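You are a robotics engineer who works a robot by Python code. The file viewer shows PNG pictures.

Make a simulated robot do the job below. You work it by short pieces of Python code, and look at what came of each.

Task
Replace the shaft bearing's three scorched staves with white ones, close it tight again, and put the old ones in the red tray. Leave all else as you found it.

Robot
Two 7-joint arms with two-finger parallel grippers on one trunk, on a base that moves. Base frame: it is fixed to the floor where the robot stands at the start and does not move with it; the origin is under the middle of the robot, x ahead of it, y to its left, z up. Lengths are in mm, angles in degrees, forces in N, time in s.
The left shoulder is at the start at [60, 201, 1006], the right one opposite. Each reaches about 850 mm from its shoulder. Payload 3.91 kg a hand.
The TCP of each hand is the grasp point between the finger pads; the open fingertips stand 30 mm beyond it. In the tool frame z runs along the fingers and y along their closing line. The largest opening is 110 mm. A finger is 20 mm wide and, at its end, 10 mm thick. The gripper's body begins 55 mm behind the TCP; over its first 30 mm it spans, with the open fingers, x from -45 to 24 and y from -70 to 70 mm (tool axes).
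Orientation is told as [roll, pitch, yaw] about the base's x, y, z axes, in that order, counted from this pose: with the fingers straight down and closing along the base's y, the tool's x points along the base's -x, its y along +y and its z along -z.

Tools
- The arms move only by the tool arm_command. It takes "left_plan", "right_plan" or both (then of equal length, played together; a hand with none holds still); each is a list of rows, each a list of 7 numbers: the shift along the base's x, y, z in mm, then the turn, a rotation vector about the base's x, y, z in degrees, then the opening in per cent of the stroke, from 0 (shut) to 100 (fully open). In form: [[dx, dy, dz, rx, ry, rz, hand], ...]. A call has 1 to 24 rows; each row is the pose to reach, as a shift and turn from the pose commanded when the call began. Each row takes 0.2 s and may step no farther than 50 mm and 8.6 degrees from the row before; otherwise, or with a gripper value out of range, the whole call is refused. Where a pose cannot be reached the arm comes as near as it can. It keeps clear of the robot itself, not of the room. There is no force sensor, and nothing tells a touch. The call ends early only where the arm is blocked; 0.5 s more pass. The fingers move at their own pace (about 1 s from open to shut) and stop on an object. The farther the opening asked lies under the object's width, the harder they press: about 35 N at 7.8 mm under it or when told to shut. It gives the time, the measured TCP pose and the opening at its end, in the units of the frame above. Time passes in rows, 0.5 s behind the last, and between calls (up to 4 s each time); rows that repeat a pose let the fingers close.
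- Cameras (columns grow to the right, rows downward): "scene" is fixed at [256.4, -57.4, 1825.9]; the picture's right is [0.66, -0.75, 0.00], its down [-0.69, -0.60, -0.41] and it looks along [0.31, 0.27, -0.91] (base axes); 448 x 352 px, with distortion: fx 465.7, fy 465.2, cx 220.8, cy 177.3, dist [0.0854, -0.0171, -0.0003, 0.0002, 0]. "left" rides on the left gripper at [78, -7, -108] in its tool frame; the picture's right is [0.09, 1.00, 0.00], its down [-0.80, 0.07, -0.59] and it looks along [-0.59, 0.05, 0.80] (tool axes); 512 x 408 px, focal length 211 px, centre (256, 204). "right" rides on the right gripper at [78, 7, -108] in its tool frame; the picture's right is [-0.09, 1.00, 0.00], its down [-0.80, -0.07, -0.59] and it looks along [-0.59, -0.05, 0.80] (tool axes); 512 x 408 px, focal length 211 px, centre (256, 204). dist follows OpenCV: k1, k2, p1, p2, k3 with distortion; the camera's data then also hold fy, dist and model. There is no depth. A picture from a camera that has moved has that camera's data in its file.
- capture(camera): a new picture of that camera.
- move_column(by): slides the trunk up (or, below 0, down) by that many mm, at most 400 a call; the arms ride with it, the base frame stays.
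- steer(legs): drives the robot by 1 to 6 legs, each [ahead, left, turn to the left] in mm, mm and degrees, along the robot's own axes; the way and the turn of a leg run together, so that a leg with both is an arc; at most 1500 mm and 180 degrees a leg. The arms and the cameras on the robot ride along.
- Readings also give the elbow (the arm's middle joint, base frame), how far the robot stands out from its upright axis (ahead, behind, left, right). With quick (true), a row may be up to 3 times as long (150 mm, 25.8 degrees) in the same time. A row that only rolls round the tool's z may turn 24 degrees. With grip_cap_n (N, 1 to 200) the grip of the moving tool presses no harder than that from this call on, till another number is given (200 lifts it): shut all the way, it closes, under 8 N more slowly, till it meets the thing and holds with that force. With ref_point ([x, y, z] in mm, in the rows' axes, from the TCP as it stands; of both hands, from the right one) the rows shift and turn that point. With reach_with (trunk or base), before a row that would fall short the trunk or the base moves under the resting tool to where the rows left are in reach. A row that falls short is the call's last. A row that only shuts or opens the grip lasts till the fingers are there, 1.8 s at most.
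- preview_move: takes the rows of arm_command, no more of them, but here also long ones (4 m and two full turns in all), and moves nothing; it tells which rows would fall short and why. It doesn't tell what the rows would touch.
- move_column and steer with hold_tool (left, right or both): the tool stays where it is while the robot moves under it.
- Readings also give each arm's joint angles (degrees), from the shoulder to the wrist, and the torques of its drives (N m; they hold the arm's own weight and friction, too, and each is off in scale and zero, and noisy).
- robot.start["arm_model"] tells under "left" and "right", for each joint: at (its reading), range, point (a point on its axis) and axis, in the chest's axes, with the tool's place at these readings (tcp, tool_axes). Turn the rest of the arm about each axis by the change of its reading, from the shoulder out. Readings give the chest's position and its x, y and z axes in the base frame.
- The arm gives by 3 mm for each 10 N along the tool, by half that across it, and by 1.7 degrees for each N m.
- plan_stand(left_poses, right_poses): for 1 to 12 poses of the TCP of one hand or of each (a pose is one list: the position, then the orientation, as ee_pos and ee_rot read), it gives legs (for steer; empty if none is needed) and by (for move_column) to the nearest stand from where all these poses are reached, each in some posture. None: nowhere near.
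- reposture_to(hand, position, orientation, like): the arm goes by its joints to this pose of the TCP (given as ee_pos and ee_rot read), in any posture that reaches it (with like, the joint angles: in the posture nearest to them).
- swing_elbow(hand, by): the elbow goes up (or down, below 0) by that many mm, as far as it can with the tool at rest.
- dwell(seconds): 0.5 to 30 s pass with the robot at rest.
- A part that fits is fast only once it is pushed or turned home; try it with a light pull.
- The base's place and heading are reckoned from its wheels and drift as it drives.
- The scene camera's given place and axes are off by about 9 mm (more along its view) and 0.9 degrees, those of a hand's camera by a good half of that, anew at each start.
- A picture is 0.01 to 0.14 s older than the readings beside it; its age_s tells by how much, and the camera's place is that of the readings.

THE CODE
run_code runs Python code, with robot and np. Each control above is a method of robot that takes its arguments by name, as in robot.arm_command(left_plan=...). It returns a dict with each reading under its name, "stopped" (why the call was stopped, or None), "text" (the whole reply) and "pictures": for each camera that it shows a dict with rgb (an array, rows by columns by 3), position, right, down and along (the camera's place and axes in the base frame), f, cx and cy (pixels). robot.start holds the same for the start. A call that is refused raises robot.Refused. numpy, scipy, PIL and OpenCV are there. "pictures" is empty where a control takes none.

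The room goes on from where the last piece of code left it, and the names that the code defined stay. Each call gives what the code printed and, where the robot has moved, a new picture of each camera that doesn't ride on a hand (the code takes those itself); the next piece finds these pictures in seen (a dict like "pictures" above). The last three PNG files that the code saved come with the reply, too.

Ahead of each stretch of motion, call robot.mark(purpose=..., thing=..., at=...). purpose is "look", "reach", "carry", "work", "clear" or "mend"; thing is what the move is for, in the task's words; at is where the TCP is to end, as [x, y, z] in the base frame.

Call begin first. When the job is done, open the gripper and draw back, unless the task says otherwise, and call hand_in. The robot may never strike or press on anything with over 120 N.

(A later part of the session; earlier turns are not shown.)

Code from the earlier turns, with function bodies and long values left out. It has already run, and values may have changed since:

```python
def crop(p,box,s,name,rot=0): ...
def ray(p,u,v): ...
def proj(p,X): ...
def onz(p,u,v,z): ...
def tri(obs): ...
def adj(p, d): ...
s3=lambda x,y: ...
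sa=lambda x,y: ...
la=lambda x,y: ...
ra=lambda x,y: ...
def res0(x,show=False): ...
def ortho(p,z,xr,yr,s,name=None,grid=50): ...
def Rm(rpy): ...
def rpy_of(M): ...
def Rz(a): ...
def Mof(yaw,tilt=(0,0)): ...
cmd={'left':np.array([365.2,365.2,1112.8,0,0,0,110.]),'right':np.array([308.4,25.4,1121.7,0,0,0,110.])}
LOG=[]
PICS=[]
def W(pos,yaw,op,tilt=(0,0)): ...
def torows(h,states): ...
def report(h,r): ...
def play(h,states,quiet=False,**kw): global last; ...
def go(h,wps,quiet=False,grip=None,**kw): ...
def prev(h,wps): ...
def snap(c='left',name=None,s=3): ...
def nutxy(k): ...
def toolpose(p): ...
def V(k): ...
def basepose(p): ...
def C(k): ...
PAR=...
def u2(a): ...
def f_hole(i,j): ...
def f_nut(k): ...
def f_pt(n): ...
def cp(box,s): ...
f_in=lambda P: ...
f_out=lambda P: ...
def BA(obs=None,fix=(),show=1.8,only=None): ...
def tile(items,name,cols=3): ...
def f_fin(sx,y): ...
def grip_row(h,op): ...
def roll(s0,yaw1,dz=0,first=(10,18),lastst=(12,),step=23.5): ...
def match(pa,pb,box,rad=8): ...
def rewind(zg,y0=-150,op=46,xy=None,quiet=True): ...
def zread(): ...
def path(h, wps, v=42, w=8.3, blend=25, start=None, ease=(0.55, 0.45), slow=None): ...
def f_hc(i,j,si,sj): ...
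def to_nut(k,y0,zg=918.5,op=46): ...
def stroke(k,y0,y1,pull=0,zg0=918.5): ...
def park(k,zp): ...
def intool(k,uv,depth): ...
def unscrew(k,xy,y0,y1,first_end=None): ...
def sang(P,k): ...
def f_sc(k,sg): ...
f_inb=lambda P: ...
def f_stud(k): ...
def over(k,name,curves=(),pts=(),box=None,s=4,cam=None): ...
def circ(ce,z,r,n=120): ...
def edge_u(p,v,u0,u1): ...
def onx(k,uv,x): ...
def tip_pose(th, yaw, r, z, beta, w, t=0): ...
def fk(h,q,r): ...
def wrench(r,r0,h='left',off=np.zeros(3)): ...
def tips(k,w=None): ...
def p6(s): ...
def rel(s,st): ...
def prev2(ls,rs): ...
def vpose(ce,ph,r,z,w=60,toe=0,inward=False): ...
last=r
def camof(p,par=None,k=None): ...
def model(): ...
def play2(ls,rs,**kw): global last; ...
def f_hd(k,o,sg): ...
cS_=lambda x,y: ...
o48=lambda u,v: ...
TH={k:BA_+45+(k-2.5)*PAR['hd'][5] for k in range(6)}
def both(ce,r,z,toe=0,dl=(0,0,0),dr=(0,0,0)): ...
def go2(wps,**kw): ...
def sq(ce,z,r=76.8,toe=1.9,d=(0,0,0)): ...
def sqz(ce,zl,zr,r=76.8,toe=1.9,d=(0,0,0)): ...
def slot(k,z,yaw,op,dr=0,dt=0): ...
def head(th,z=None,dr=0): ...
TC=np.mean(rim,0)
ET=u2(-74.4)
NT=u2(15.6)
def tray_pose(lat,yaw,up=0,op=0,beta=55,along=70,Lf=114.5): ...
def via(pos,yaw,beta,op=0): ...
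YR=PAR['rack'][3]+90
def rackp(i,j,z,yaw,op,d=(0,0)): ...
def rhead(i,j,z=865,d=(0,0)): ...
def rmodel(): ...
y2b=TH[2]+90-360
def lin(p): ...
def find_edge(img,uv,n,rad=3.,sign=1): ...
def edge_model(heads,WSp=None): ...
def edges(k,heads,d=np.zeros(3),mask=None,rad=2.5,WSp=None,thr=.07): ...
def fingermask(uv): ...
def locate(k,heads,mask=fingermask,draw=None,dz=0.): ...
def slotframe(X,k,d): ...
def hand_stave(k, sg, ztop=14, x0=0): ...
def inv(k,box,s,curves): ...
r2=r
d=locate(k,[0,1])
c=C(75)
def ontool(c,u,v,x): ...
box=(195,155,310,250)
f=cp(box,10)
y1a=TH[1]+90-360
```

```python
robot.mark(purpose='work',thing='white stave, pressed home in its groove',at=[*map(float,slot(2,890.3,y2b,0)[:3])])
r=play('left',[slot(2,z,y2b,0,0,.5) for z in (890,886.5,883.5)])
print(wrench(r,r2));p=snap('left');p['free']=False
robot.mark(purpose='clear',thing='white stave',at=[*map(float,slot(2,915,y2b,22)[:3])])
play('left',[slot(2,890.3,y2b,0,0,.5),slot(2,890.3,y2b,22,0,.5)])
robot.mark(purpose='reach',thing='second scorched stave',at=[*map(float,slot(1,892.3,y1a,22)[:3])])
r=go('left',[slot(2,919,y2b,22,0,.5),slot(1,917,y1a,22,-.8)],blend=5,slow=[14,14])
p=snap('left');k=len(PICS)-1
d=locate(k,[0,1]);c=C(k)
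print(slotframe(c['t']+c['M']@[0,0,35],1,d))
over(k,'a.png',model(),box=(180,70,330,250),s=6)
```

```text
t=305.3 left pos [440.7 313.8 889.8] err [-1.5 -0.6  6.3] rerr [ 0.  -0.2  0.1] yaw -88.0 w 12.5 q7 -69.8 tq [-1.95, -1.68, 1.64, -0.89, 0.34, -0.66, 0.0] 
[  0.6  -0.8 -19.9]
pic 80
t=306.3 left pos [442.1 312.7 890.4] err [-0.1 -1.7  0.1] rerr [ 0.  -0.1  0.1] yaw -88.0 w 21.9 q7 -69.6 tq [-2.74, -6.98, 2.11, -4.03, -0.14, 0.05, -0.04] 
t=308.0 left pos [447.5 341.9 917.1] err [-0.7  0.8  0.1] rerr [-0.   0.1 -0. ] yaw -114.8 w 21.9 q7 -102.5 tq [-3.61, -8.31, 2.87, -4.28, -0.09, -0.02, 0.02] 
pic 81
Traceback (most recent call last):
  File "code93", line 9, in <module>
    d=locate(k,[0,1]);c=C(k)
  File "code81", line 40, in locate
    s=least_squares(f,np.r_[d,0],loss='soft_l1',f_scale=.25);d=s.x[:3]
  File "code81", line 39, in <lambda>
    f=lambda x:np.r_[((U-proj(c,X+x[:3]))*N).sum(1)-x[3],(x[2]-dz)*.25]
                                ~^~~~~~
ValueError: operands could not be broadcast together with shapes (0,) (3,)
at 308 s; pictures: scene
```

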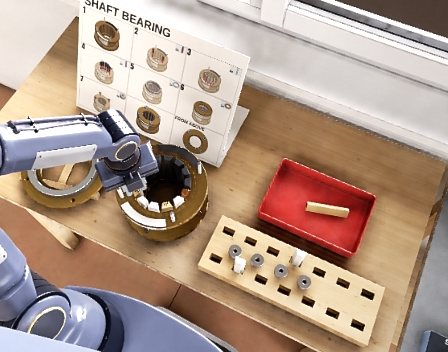

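```python
over(81,'a.png',model(),box=(170,60,350,250),s=6)
crop(PICS[81],(170,60,350,250),6,'b.png')
```

```text
at 308 s; pictures: a.png, b.png
```

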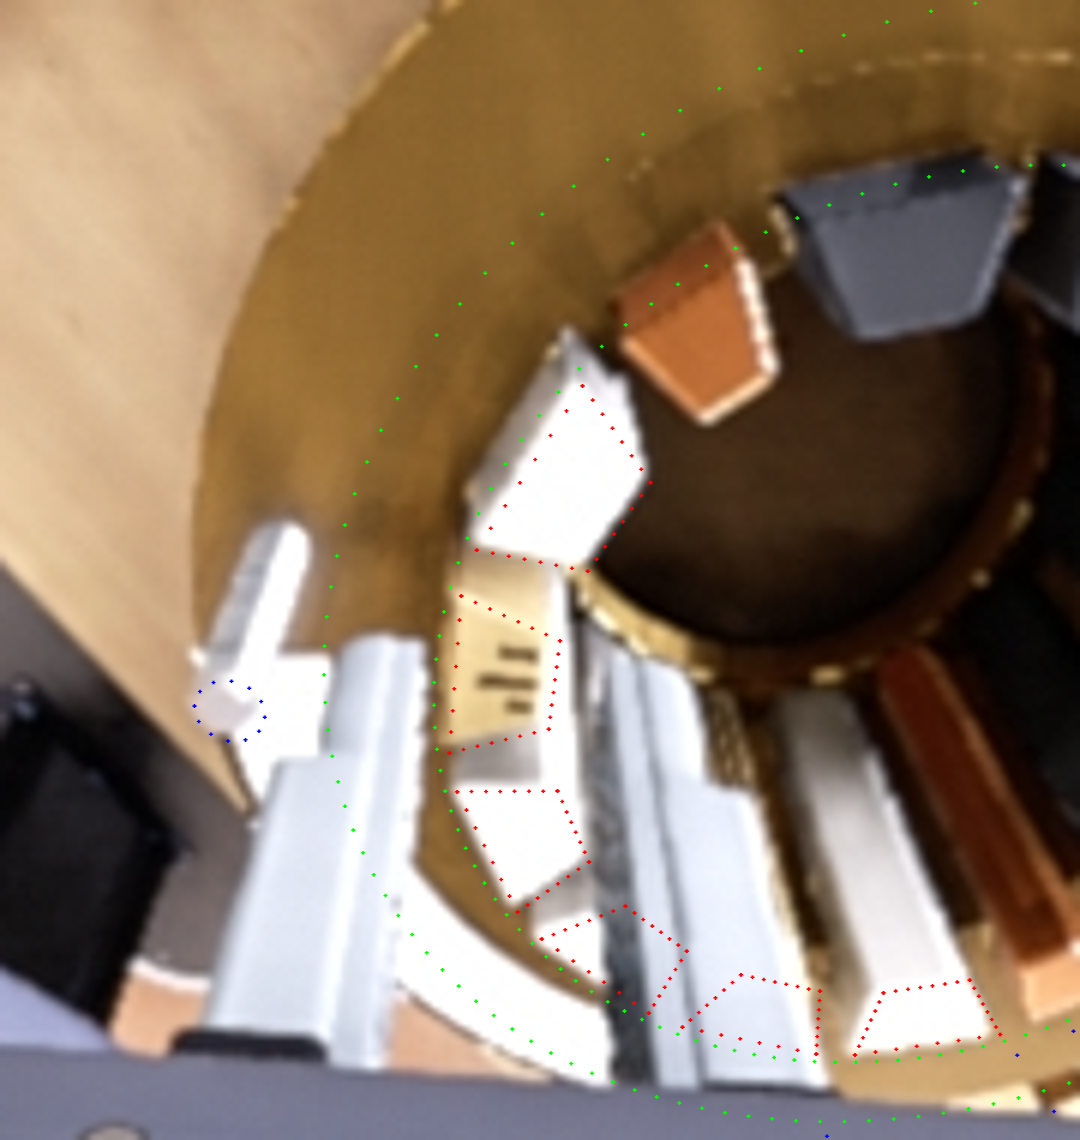

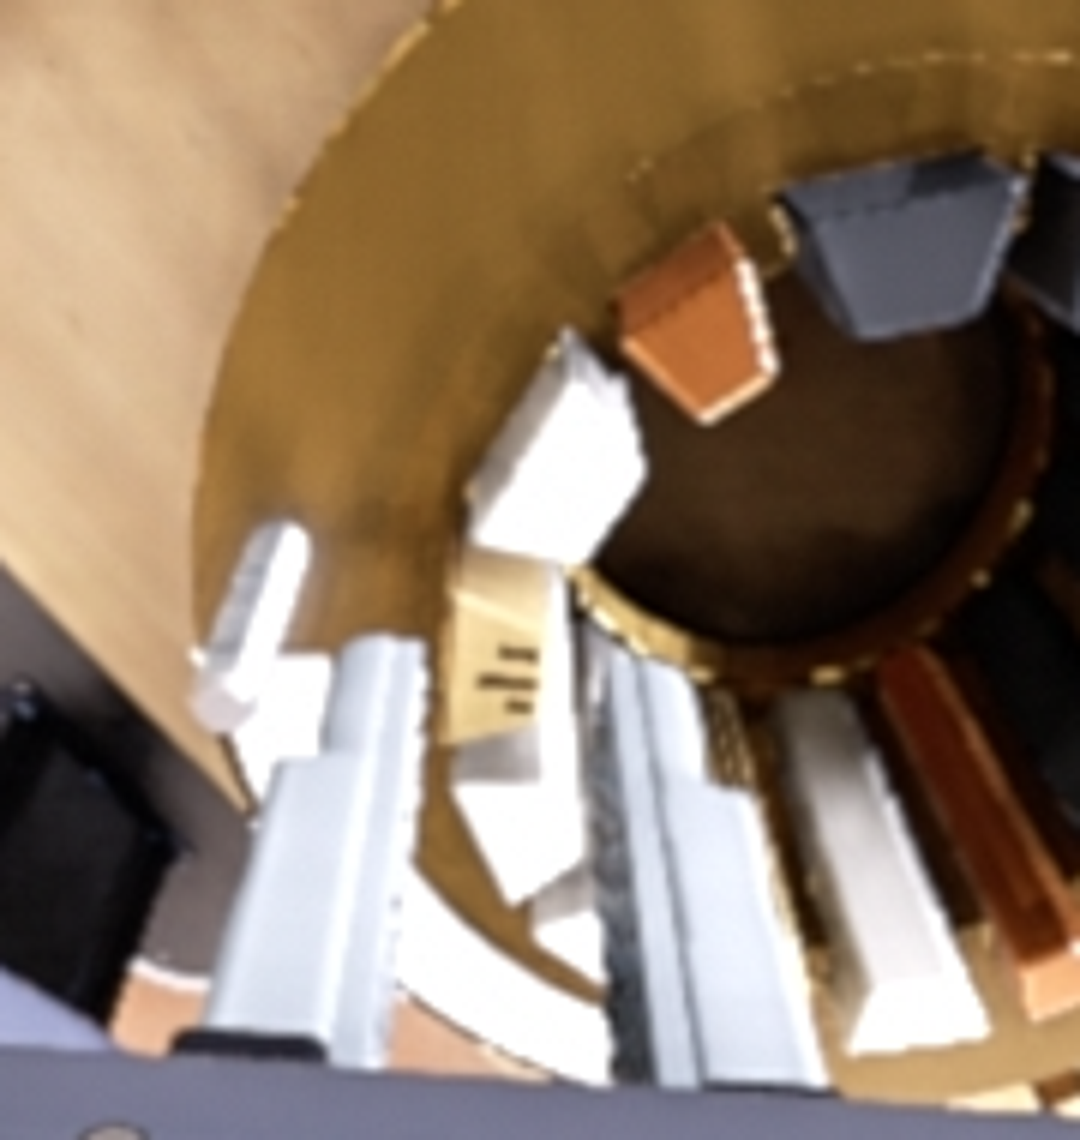

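```python
E=edges(81,[0,1],np.zeros(3),fingermask,rad=3);print(len(E),[e[3] for e in E])
E=edges(79,[0,1],np.zeros(3),fingermask,rad=3);print(len(E))
```

```text
4 ['wo', 'h0', 'h0', 'h0']
24
at 308 s; pictures: none, as the robot has not moved
```

```python
g=slot(1,892.3,y1a,22,.2,-.5)
rows=path('left',[g],slow=[11]);g0=g.copy();g0[6]=0
ra=play('left',rows+[g0])
p=snap('left');p['free']=False
robot.mark(purpose='work',thing='second scorched stave, pulled out of its groove',at=[*map(float,slot(1,1015,y1a,0)[:3])])
rb=play('left',[slot(1,895.3,y1a,0,.2,-.5)])
p=snap('left');p['free']=False
print(wrench(rb,ra))
tile([(PICS[j],(190,90,320,230),5) for j in (82,83)],'a.png',2)
```

```text
t=309.7 left pos [446.1 341.3 892.2] err [-1.4 -0.7 -0.1] rerr [0.  0.1 0.2] yaw -114.8 w 12.9 q7 -101.0 tq [-3.65, -8.17, 2.65, -3.93, 0.0, -0.03, 0.01] 
pic 82
t=310.3 left pos [445.4 341.7 894.8] err [-2.1 -0.3 -0.5] rerr [0.  0.1 0.2] yaw -114.8 w 12.9 q7 -101.2 tq [-3.05, -8.78, 2.51, -4.18, 0.02, 0.18, -0.02] 
pic 83
[-0.7  0.8  1.9]
at 310 s; pictures: scene, a.png
```

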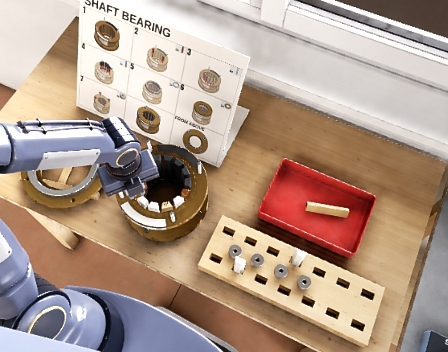

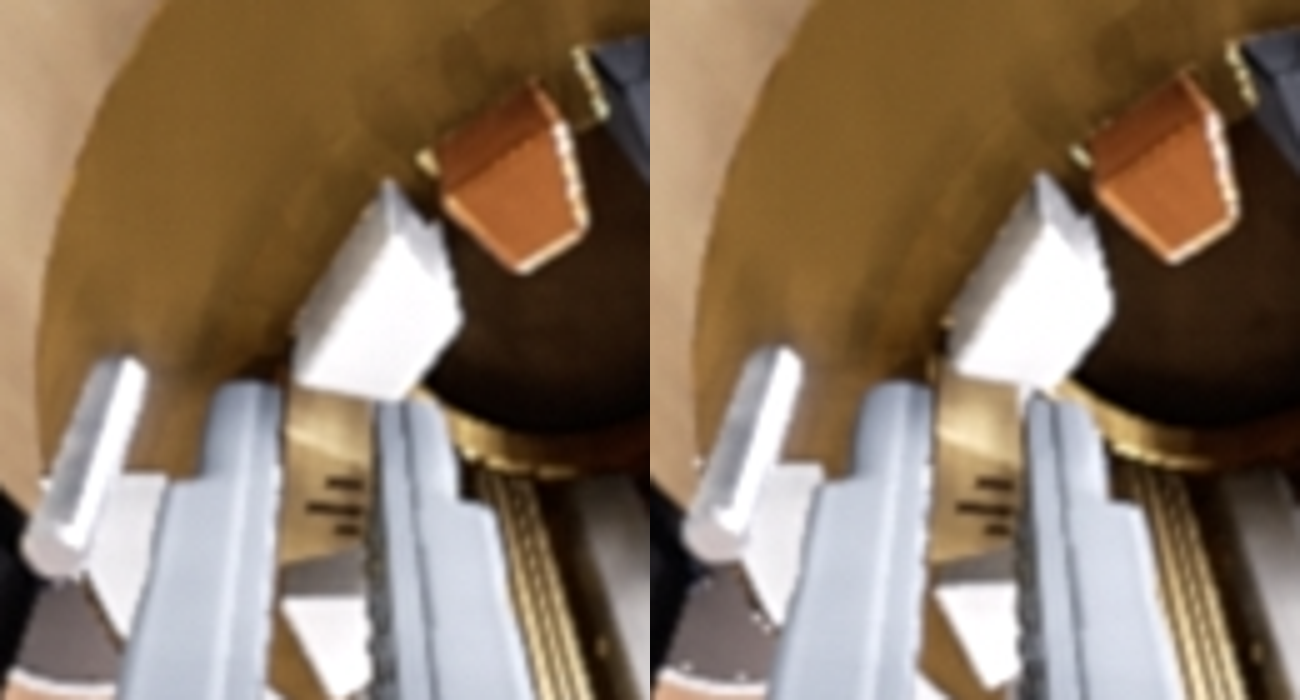

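```python
p=snap('scene');ks=len(PICS)-1;cs=C(ks)
box=(240,140,400,280);crop(p,box,7,'a.png')
def trayc(X): v=np.array(X)-np.r_[TC[:2],0];return np.array([v@NT,v@ET,v[2]])
for uv in [(307,206),(349,212)]: print(trayc(onz(cs,*uv,770)))
for uv in [(285,158),(376,196),(352,257),(258,214)]: print(trayc(onz(cs,*uv,795)))
print(NT,ET,trayc(f_hole(1,3)(PAR)),trayc(f_hole(0,1)(PAR)))
print(tray_pose(-10,-74.4))
```

```text
pic 84
[ -4.9 -18.8 770. ]
[ 23.9  77.1 770. ]
[  80.1 -113.9  795. ]
[ 78.3 118.4 795. ]
[-87.3 114.6 795. ]
[ -84.1 -115.8  795. ]
[1.  0.3 0. ] [ 0.3 -1.   0. ] [-151.6    4.   796.9] [-221.7 -105.9  796.9]
[705.2  48.2 836.  -74.4 -53.  -14.8   0. ]
at 310 s; pictures: a.png
```

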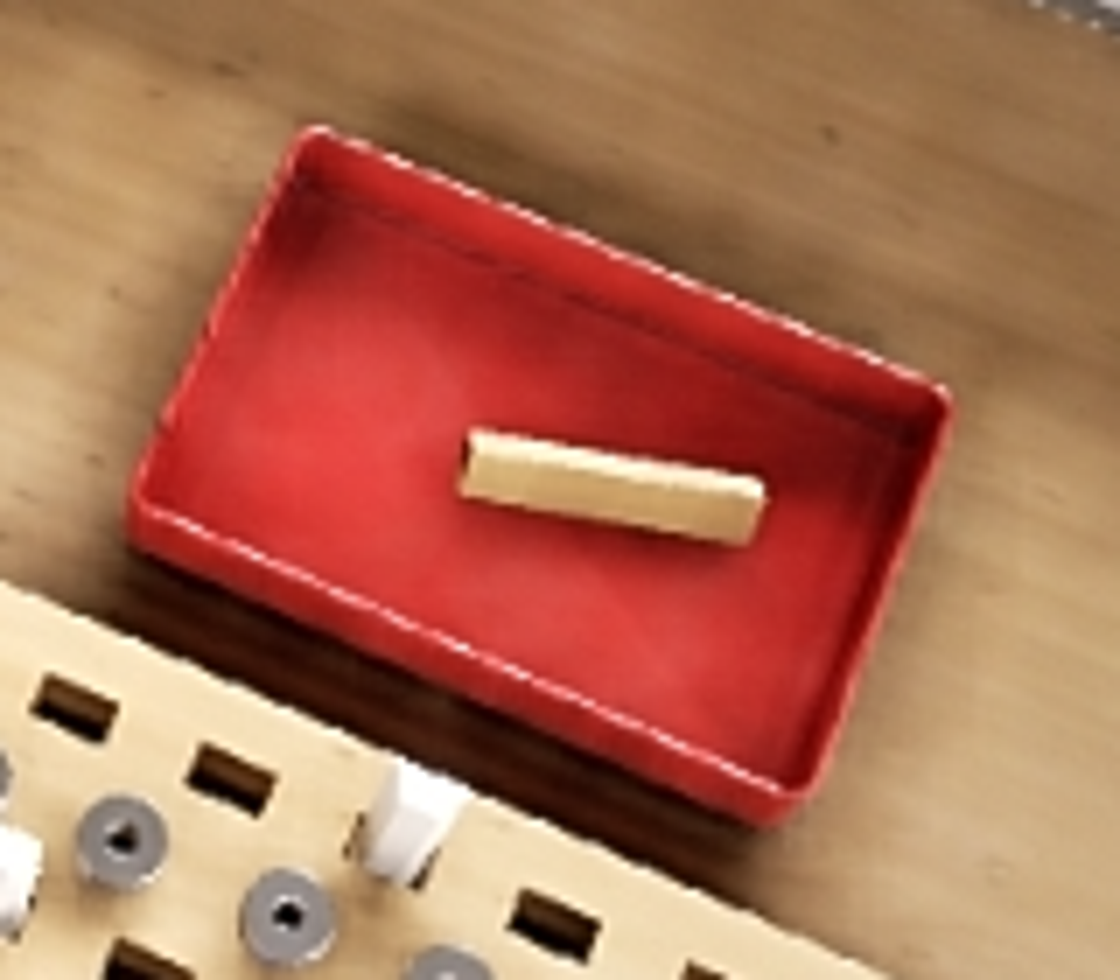

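```python
print(onz(cs,219,166,757),onz(cs,249,110,757))
tp=tray_pose(-42,-74.4)
wps=[slot(1,1018,y1a,0,.2,-.3),via([470,296,1042],-108,8),via([612,138,968],-82,42),tray_pose(-42,-74.4,35),tp]
rows=path('left',wps,blend=[8,30,70,20],slow=[22,30,42,42,12])
pv=robot.preview_move(left_plan=torows('left',wps))['text'];print(pv,len(rows))
assert 'every row' in pv
n1=next(i for i,s in enumerate(rows) if s[2]>1000)
robot.mark(purpose='carry',thing='second scorched stave, out of its groove and to the red tray',at=[*map(float,tp[:3])])
r=play('left',rows)
p=snap('left','a.png',2)
```

```text
[657.7 280.  757. ] [837.6 329.  757. ]
every row is in reach 21
t=314.9 left pos [674.9  37.2 838.1] err [ 0.5 -2.4  2.1] rerr [-0.3 -0.   0.2] yaw -74.4 w 12.9 q7 -99.8 tq [-5.84, -15.05, 4.87, -2.79, 0.12, 0.03, -0.04] 
pic 85
at 315 s; pictures: scene, a.png
```

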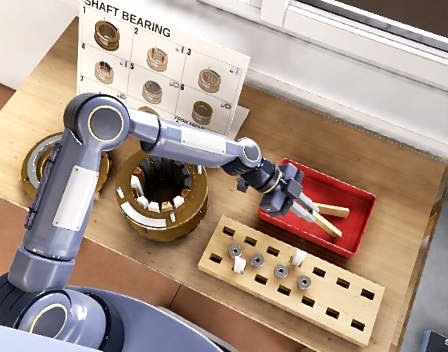

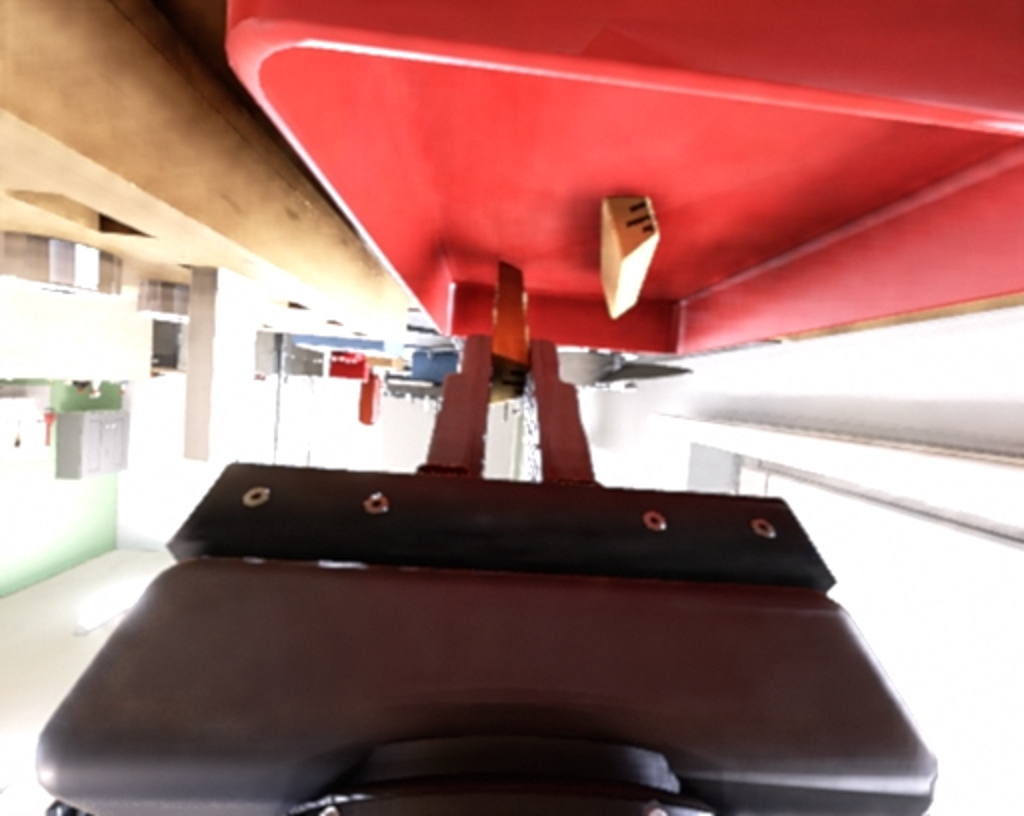

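```python
robot.mark(purpose='clear',thing='second scorched stave',at=[*map(float,tp[:3])])
play('left',[grip_row('left',26)])
yr=YR-180
pre=rackp(1,3,905,yr,26,(-1,.5))
robot.mark(purpose='reach',thing='white stave in the rack',at=[*map(float,rackp(1,3,881,yr,26)[:3])])
r=go('left',[via([662,36,900],yr,40,26),via([pre[0]+8,pre[1]+5,938],yr,5,26),pre],blend=[30,22],slow=[35,40,22])
p=snap('left');k=len(PICS)-1
def rstave(i,j,z=866,d=(0,0)):
    o=np.r_[f_hole(i,j)(PAR)[:2]+d,z];er,et=u2(YR-90),u2(YR)
    q=[o+a*er+b*et for a,b in((-6.7,-6.9),(-6.7,6.9),(6.7,12.1),(6.7,-12.1),(-6.7,-6.9))]
    return np.concatenate([np.linspace(a,b,8) for a,b in zip(q[:-1],q[1:])])
over(k,'a.png',model()+[(rstave(1,3),(255,0,0))],box=(190,110,320,240),s=8)
```

```text
t=315.9 left pos [673.9  37.7 835.8] err [-0.5 -1.9 -0.2] rerr [-0.   0.1  0.1] yaw -74.4 w 25.7 q7 -99.6 tq [-7.14, -17.22, 5.94, -2.79, 0.4, 0.07, 0.06] 
t=318.0 left pos [576.4 -16.9 904. ] err [ 1.1 -0.7 -1. ] rerr [-0.1 -0.   0. ] yaw -74.3 w 25.7 q7 -40.8 tq [-4.29, -16.27, 0.76, -5.22, 0.06, -0.07, -0.02] 
pic 86
at 318 s; pictures: scene, a.png
```

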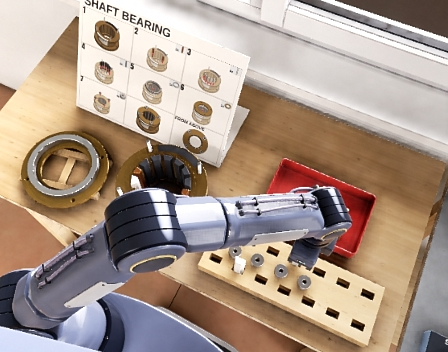

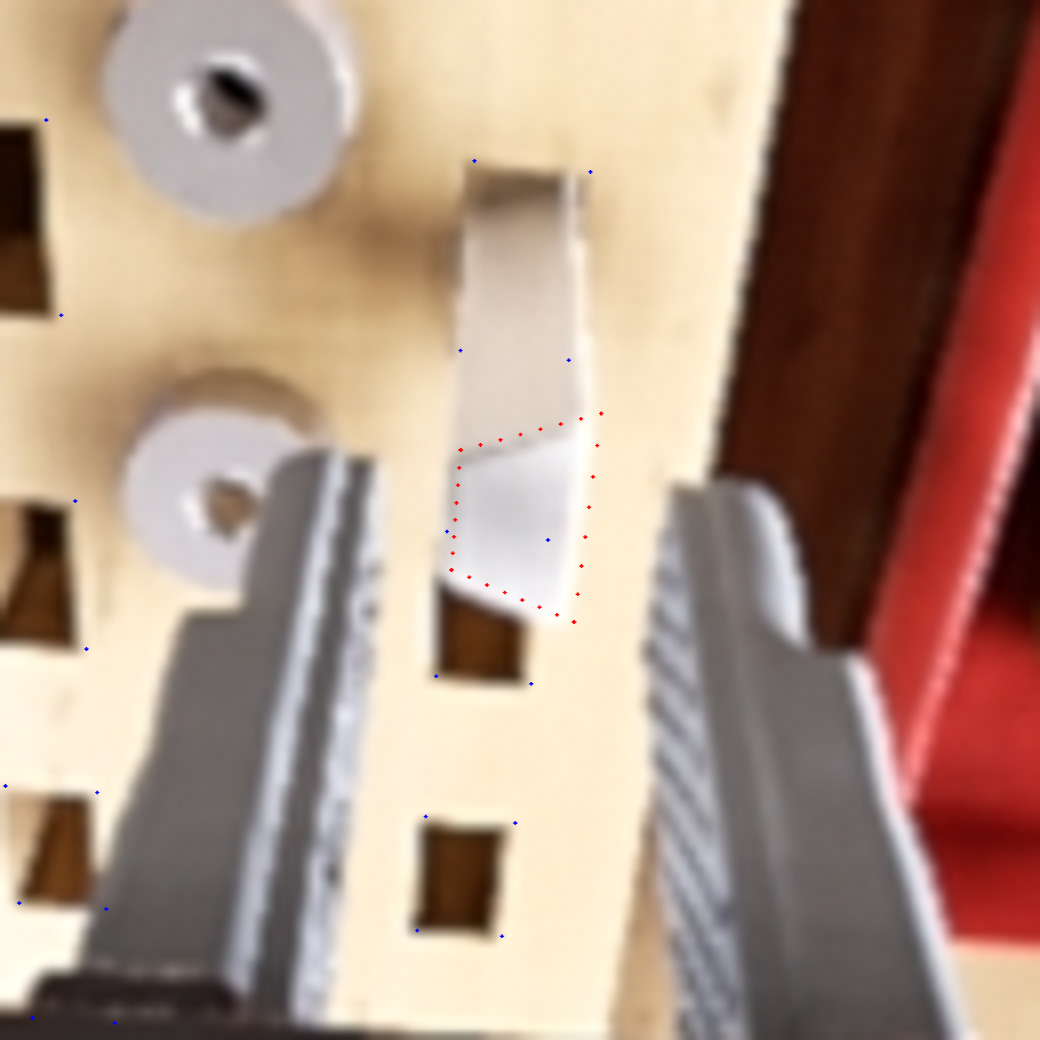

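```python
c=C(86);f=cp((190,110),8)
P=np.array([onz(c,*f(*q),866) for q in [(452,464),(592,428),(565,626),(441,578)]])
print((P-c['t'])@c['M'], P.mean(0)-c['t'], c['t']-cmd['left'][:3])
print(((P.mean(0)-c['t'])@c['M']))
crop(PICS[86],(230,140,280,200),18,'a.png')
```

```text
[[  5.3  -7.   38.2]
 [ 10.5   6.4  38.2]
 [-12.7   6.2  38.3]
 [ -8.   -7.3  38.3]] [ -0.1  -1.4 -38.3] [ 0.6 -0.6 -0.7]
[-1.2 -0.4 38.3]
at 318 s; pictures: a.png
```

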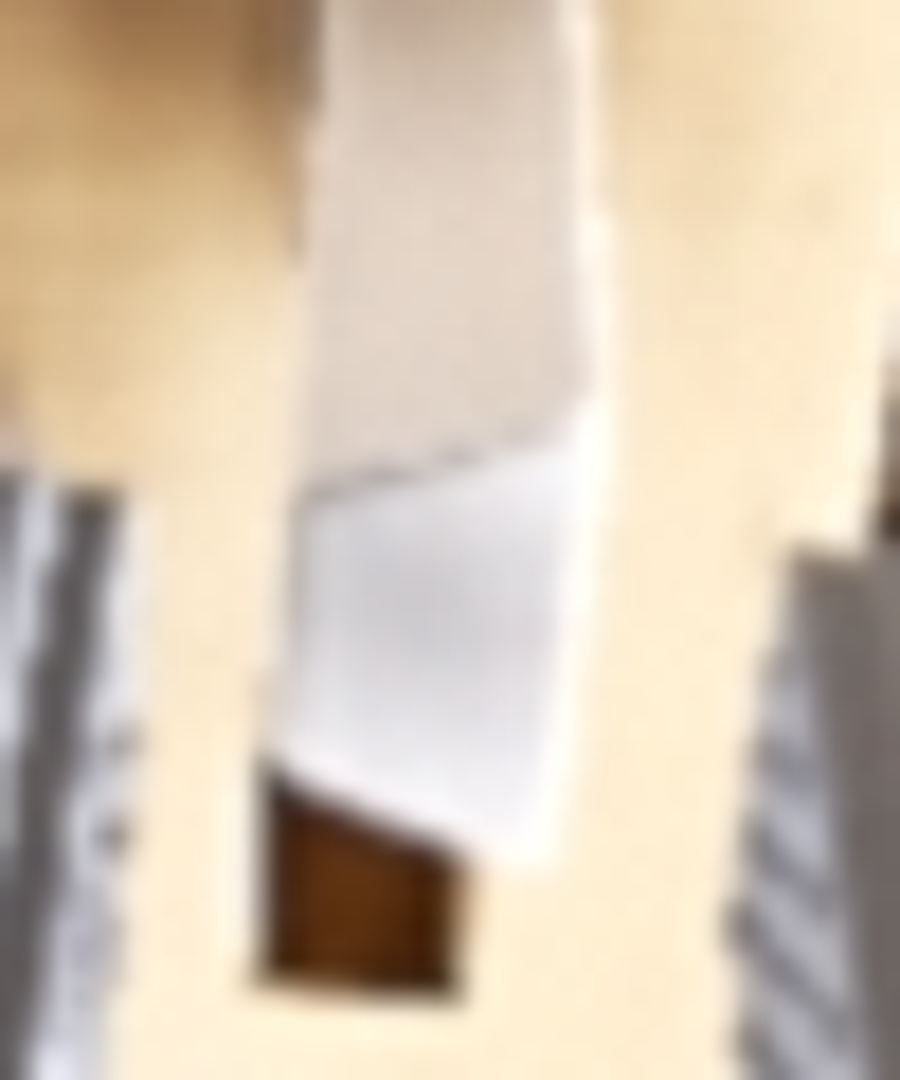

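```python
g=cmd['left'].copy();g[:2]+=[-.1,-1.3];g[2]=881
g0=g.copy();g0[6]=0
r=play('left',path('left',[g],slow=[11])+[g0]);p=snap('left');p['free']=False
assert 11.5<r['left_gripper_width']<14
y1b=TH[1]-90
up=g0.copy();up[2]=950
wps=[up,W([535,110,1015],-25,0),slot(1,1026,y1b-4,0,-8,8),slot(1,996,y1b,0,0,0)]
pv=robot.preview_move(left_plan=torows('left',wps))['text'];print(pv);assert 'every row' in pv
robot.mark(purpose='carry',thing='white stave, into the empty groove of the shaft bearing',at=[*map(float,slot(1,891,y1b,0)[:3])])
rows=path('left',wps,blend=[18,60,14],slow=[24,42,42,14]);print(len(rows))
r=play('left',rows)
p=snap('left');k=len(PICS)-1
d=locate(k,[2,3]);c=C(k)
print(slotframe(c['t']+c['M']@[0,0,114],1,d))
over(k,'a.png',model()+[(hand_stave(k,1),(0,255,255))],box=(190,70,330,220),s=8)
```

```text
t=319.8 left pos [574.5 -17.9 880.7] err [-0.7 -0.4 -0.3] rerr [ 0.2 -0.   0. ] yaw -74.3 w 13.1 q7 -40.5 tq [-4.46, -16.53, 0.41, -5.36, -0.03, 0.01, 0.02] 
pic 87
every row is in reach
23
t=324.7 left pos [448.3 341.4 996.4] err [ 0.8 -0.   0.4] rerr [0.3 0.3 0.2] yaw 65.2 w 13.1 q7 56.0 tq [-3.49, -1.95, 0.96, -5.47, 0.04, -0.02, -0.01] 
pic 88
pic 88 bearing seen off by [0.26, 0.63, -0.18] bloom 0.13 n 54 rms 0.29 {'h2': 0.55, 'h3': 0.25, 'we': 0.03, 'wi': -0.12, 'wo': -0.05}
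[  0.3  -0.2 882.4]
at 325 s; pictures: scene, a.png
```

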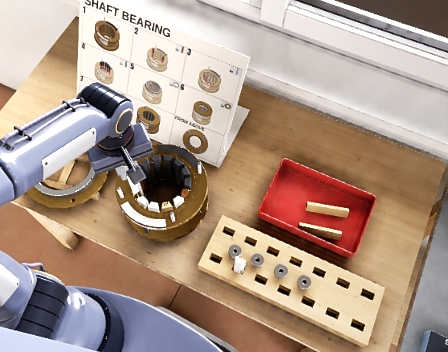

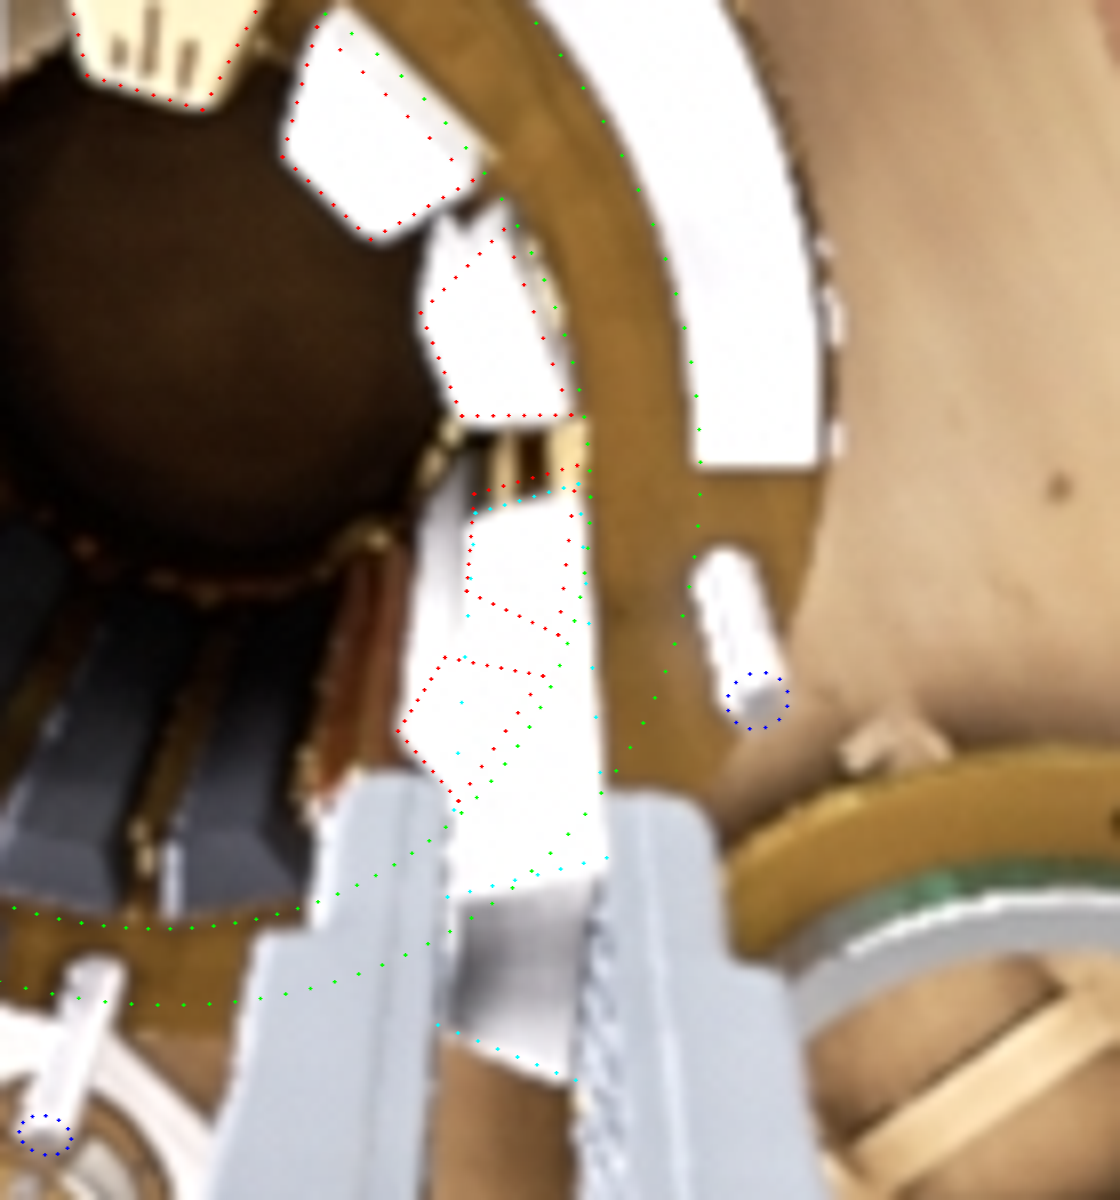

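```python
r0=r
r1=go('left',[slot(1,987,y1b,0,.1,.8),slot(1,966,y1b,0,.1,.8)],blend=3,slow=[8,6])
p=snap('left');k=len(PICS)-1
F=wrench(r1,r0);print(F)
over(k,'b.png',[(hand_stave(k,1),(0,255,255))],box=(200,70,330,220),s=6)
if r1['left_ee_pos'][2]-966<2.5 and F[2]>-6:
    rows=path('left',[slot(1,945,y1b,0,.1,.7),slot(1,896,y1b,0,.1,.7),slot(1,885.5,y1b,0,.1,.7)],blend=3,slow=[11,13,5])
    r=play('left',rows)
    p=snap('left');p['free']=False;k=len(PICS)-1
    print(wrench(r,r1))
    d=locate(k,[2,3]);c=C(k)
    print(slotframe(c['t']+c['M']@[0,0,14],1,d))
    over(k,'a.png',[(hand_stave(k,1),(0,255,255))],box=(190,70,340,230),s=7)
```

```text
t=326.4 left pos [446.8 340.1 965.5] err [-0.3 -0.6 -0.5] rerr [0.3 0.3 0.2] yaw 65.2 w 13.1 q7 53.2 tq [-2.9, -2.94, 0.93, -5.43, 0.08, 0.07, -0.01] 
pic 89
[-0.4  0.1  0.4]
t=328.3 left pos [447.6 341.1 890.8] err [0.5 0.3 5.3] rerr [0.3 0.4 0.1] yaw 65.2 w 13.1 q7 45.6 tq [-1.88, -3.52, 1.18, -1.01, 0.34, -0.11, -0.03] 
pic 90
[  0.1  -1.2 -15.8]
pic 90 bearing seen off by [-0.13, 1.2, -0.2] bloom -0.09 n 46 rms 0.36 {'h2': 0.79, 'h3': 0.6, 'we': 0.02, 'wi': -0.02, 'wo': 0.01}
[ -0.1   0.6 876.6]
at 328 s; pictures: scene, b.png, a.png
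```

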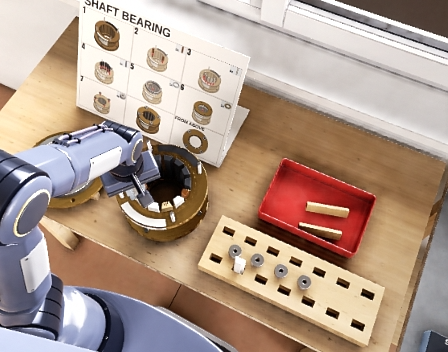

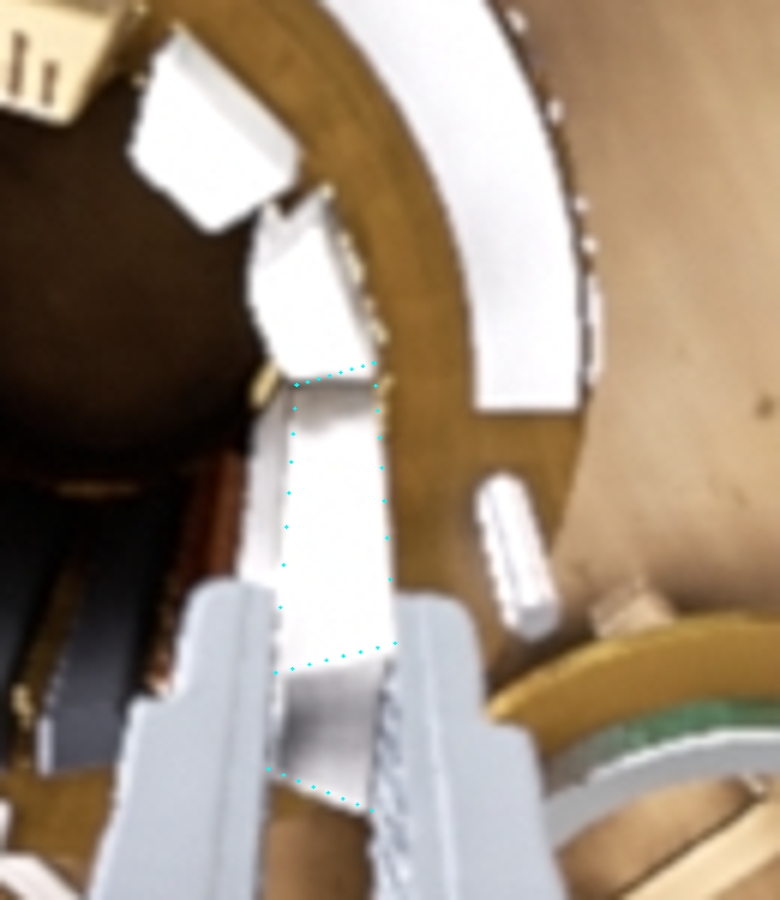

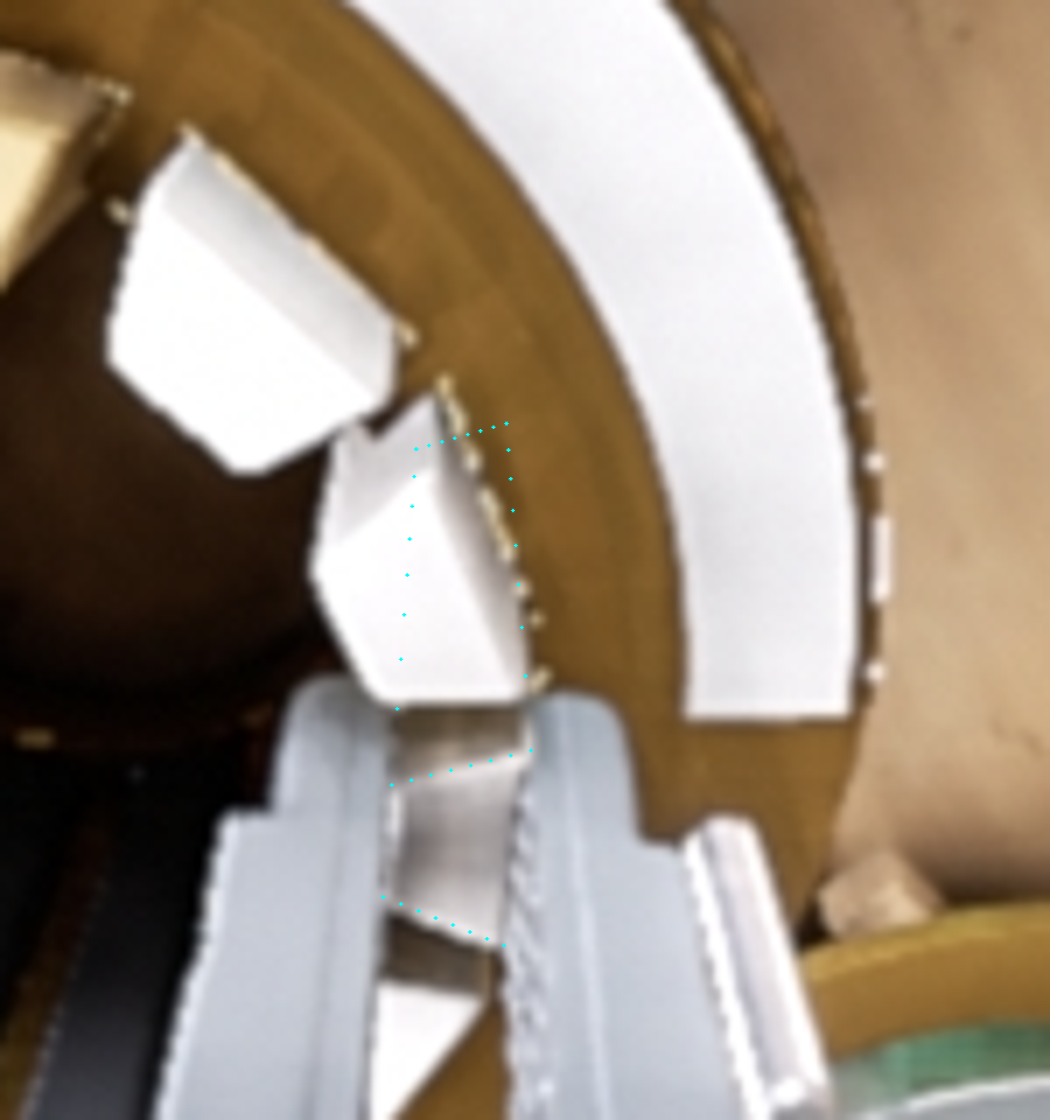

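```python
y4a=TH[4]-90
pv=robot.preview_move(left_plan=torows('left',[slot(1,920,y1b,22),slot(4,917,y4a,22),slot(4,892,y4a,22),slot(4,1018,y4a,0),via([520,230,1035],135,10),via([640,140,965],108,42),tray_pose(50,YR,35),tray_pose(50,YR)]))['text'];print(pv);assert 'every row' in pv
robot.mark(purpose='clear',thing='white stave',at=[*map(float,slot(1,920,y1b,22)[:3])])
play('left',[slot(1,891,y1b,0,0,.7),slot(1,891,y1b,22,0,.7)])
robot.mark(purpose='reach',thing='third scorched stave',at=[*map(float,slot(4,892.3,y4a,22)[:3])])
r=go('left',[slot(1,924,y1b,22,-.5,.7),slot(4,926,y4a-3,22,-2,-2),slot(4,916,y4a,22,-.5)],blend=[6,6],slow=[16,30,10])
p=snap('left');k=len(PICS)-1
over(k,'a.png',model(),box=(170,60,350,250),s=6)
print(C(k)['t']-cmd['left'][:3])
```

```text
every row is in reach
t=329.2 left pos [447.3 339.1 892.2] err [ 0.1 -1.7  1.2] rerr [0.1 0.3 0.1] yaw 65.2 w 21.9 q7 45.9 tq [-3.04, -5.91, 0.12, -4.15, 0.03, 0.04, -0.02] 
t=332.3 left pos [467.5 268.7 915.7] err [-0.2 -0.5 -0.3] rerr [-0.2  0.1  0.1] yaw 145.4 w 21.9 q7 115.6 tq [-2.91, -7.12, -1.83, -4.04, 0.08, -0.1, -0.02] 
pic 91
[-0.5 -0.6 -0.3]
at 332 s; pictures: scene, a.png
```

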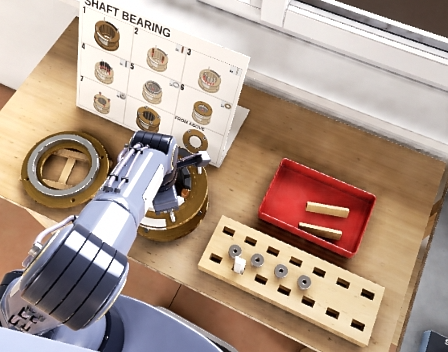

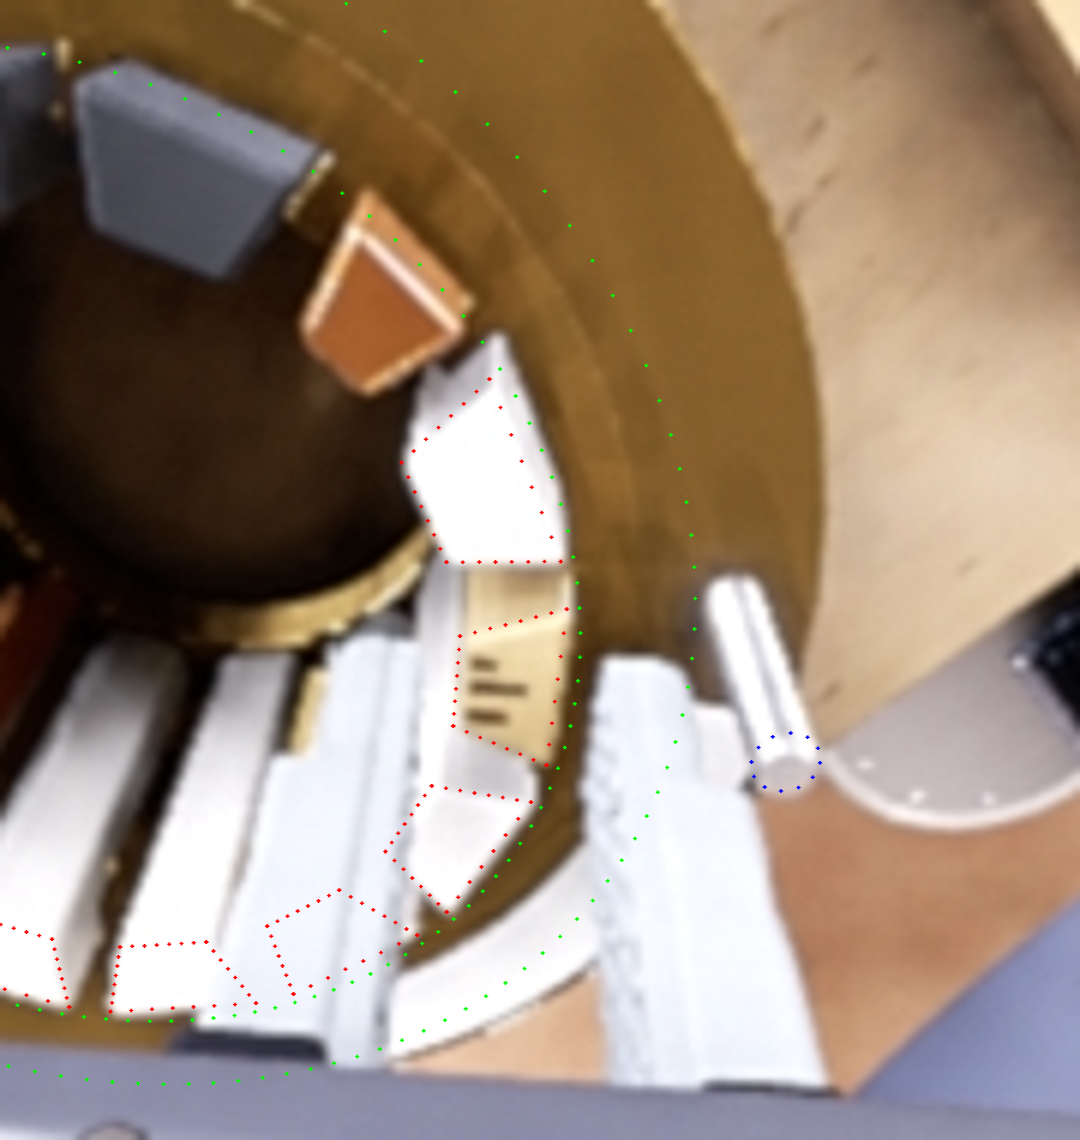

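```python
pts,ax,tcp=fk('left',last['left_joint angles'],last)
print([np.round(p_-tcp,0).tolist() for p_ in pts])
p=snap('scene');ks=len(PICS)-1;cs=C(ks)
for uv in [(307,206),(349,212),(299,226),(341,236)]: print(trayc(onz(cs,*uv,770)))
for z in (757,900,1000,1030): print(z,trayc(onz(cs,249.5,57.5,z)))
crop(p,(240,140,400,280),7,'a.png')
```

```text
[[-309.0, 19.0, -62.0], [-309.0, 74.0, 89.0], [-289.0, 30.0, 178.0], [-243.0, -74.0, 385.0], [-165.0, -50.0, 328.0], [0.0, 1.0, 205.0], [0.0, 0.0, 135.0]]
pic 92
[ -4.9 -18.8 770. ]
[ 23.9  77.1 770. ]
[-60.7 -17.9 770. ]
[-41.3  79.5 770. ]
757 [ 353.4 -328.2  757. ]
900 [ 244. -290.  900.]
1000 [ 167.5 -263.3 1000. ]
1030 [ 144.5 -255.3 1030. ]
at 332 s; pictures: a.png
```

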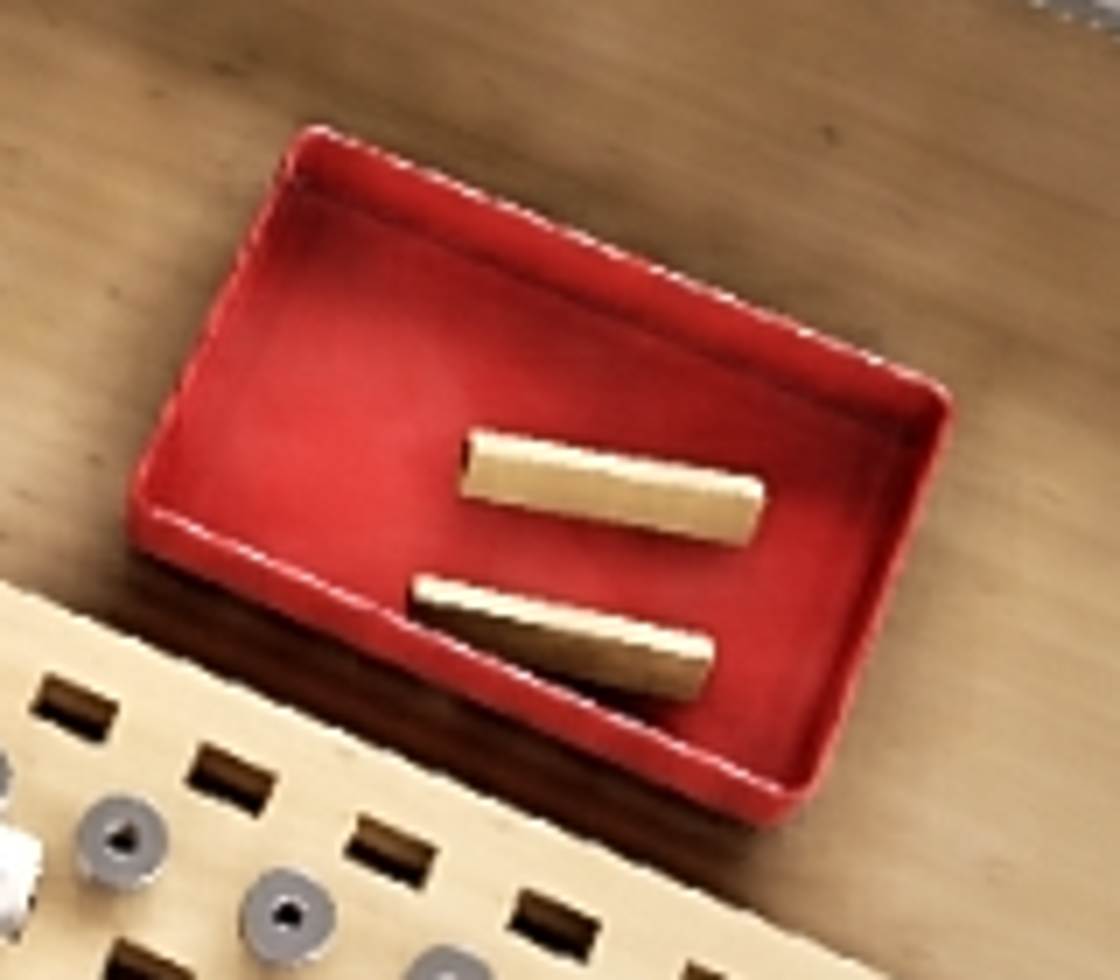

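```python
g=slot(4,892.3,y4a,22,-.2,0);g0=g.copy();g0[6]=0
r=play('left',path('left',[g],slow=[11])+[g0]);p=snap('left');p['free']=False
assert 11.5<r['left_gripper_width']<14
tp=tray_pose(51,YR)
wps=[slot(4,1018,y4a,0,-.2,0),via([495,232,1042],138,8),via([645,128,968],109,42),tray_pose(51,YR,35),tp]
rows=path('left',wps,blend=[8,30,70,20],slow=[22,30,42,42,12])
pv=robot.preview_move(left_plan=torows('left',wps))['text'];print(pv,len(rows));assert 'every row' in pv
robot.mark(purpose='carry',thing='third scorched stave, out of its groove and to the red tray',at=[*map(float,tp[:3])])
r=play('left',rows)
p=snap('left','a.png',2)
```

```text
t=333.8 left pos [466.9 268.6 892.9] err [-0.6 -0.4  0.6] rerr [-0.1  0.2  0.1] yaw 145.4 w 13.0 q7 113.6 tq [-3.5, -7.86, -2.2, -3.82, -0.02, -0.03, 0.02] 
pic 93
every row is in reach 21
t=338.6 left pos [762.4  62.6 838. ] err [-1.6 -2.   2. ] rerr [-0.6  0.1 -0.2] yaw 105.7 w 12.9 q7 66.7 tq [-6.26, -17.18, 0.02, -4.62, 0.37, -0.04, -0.03] 
pic 94
at 339 s; pictures: scene, a.png
```

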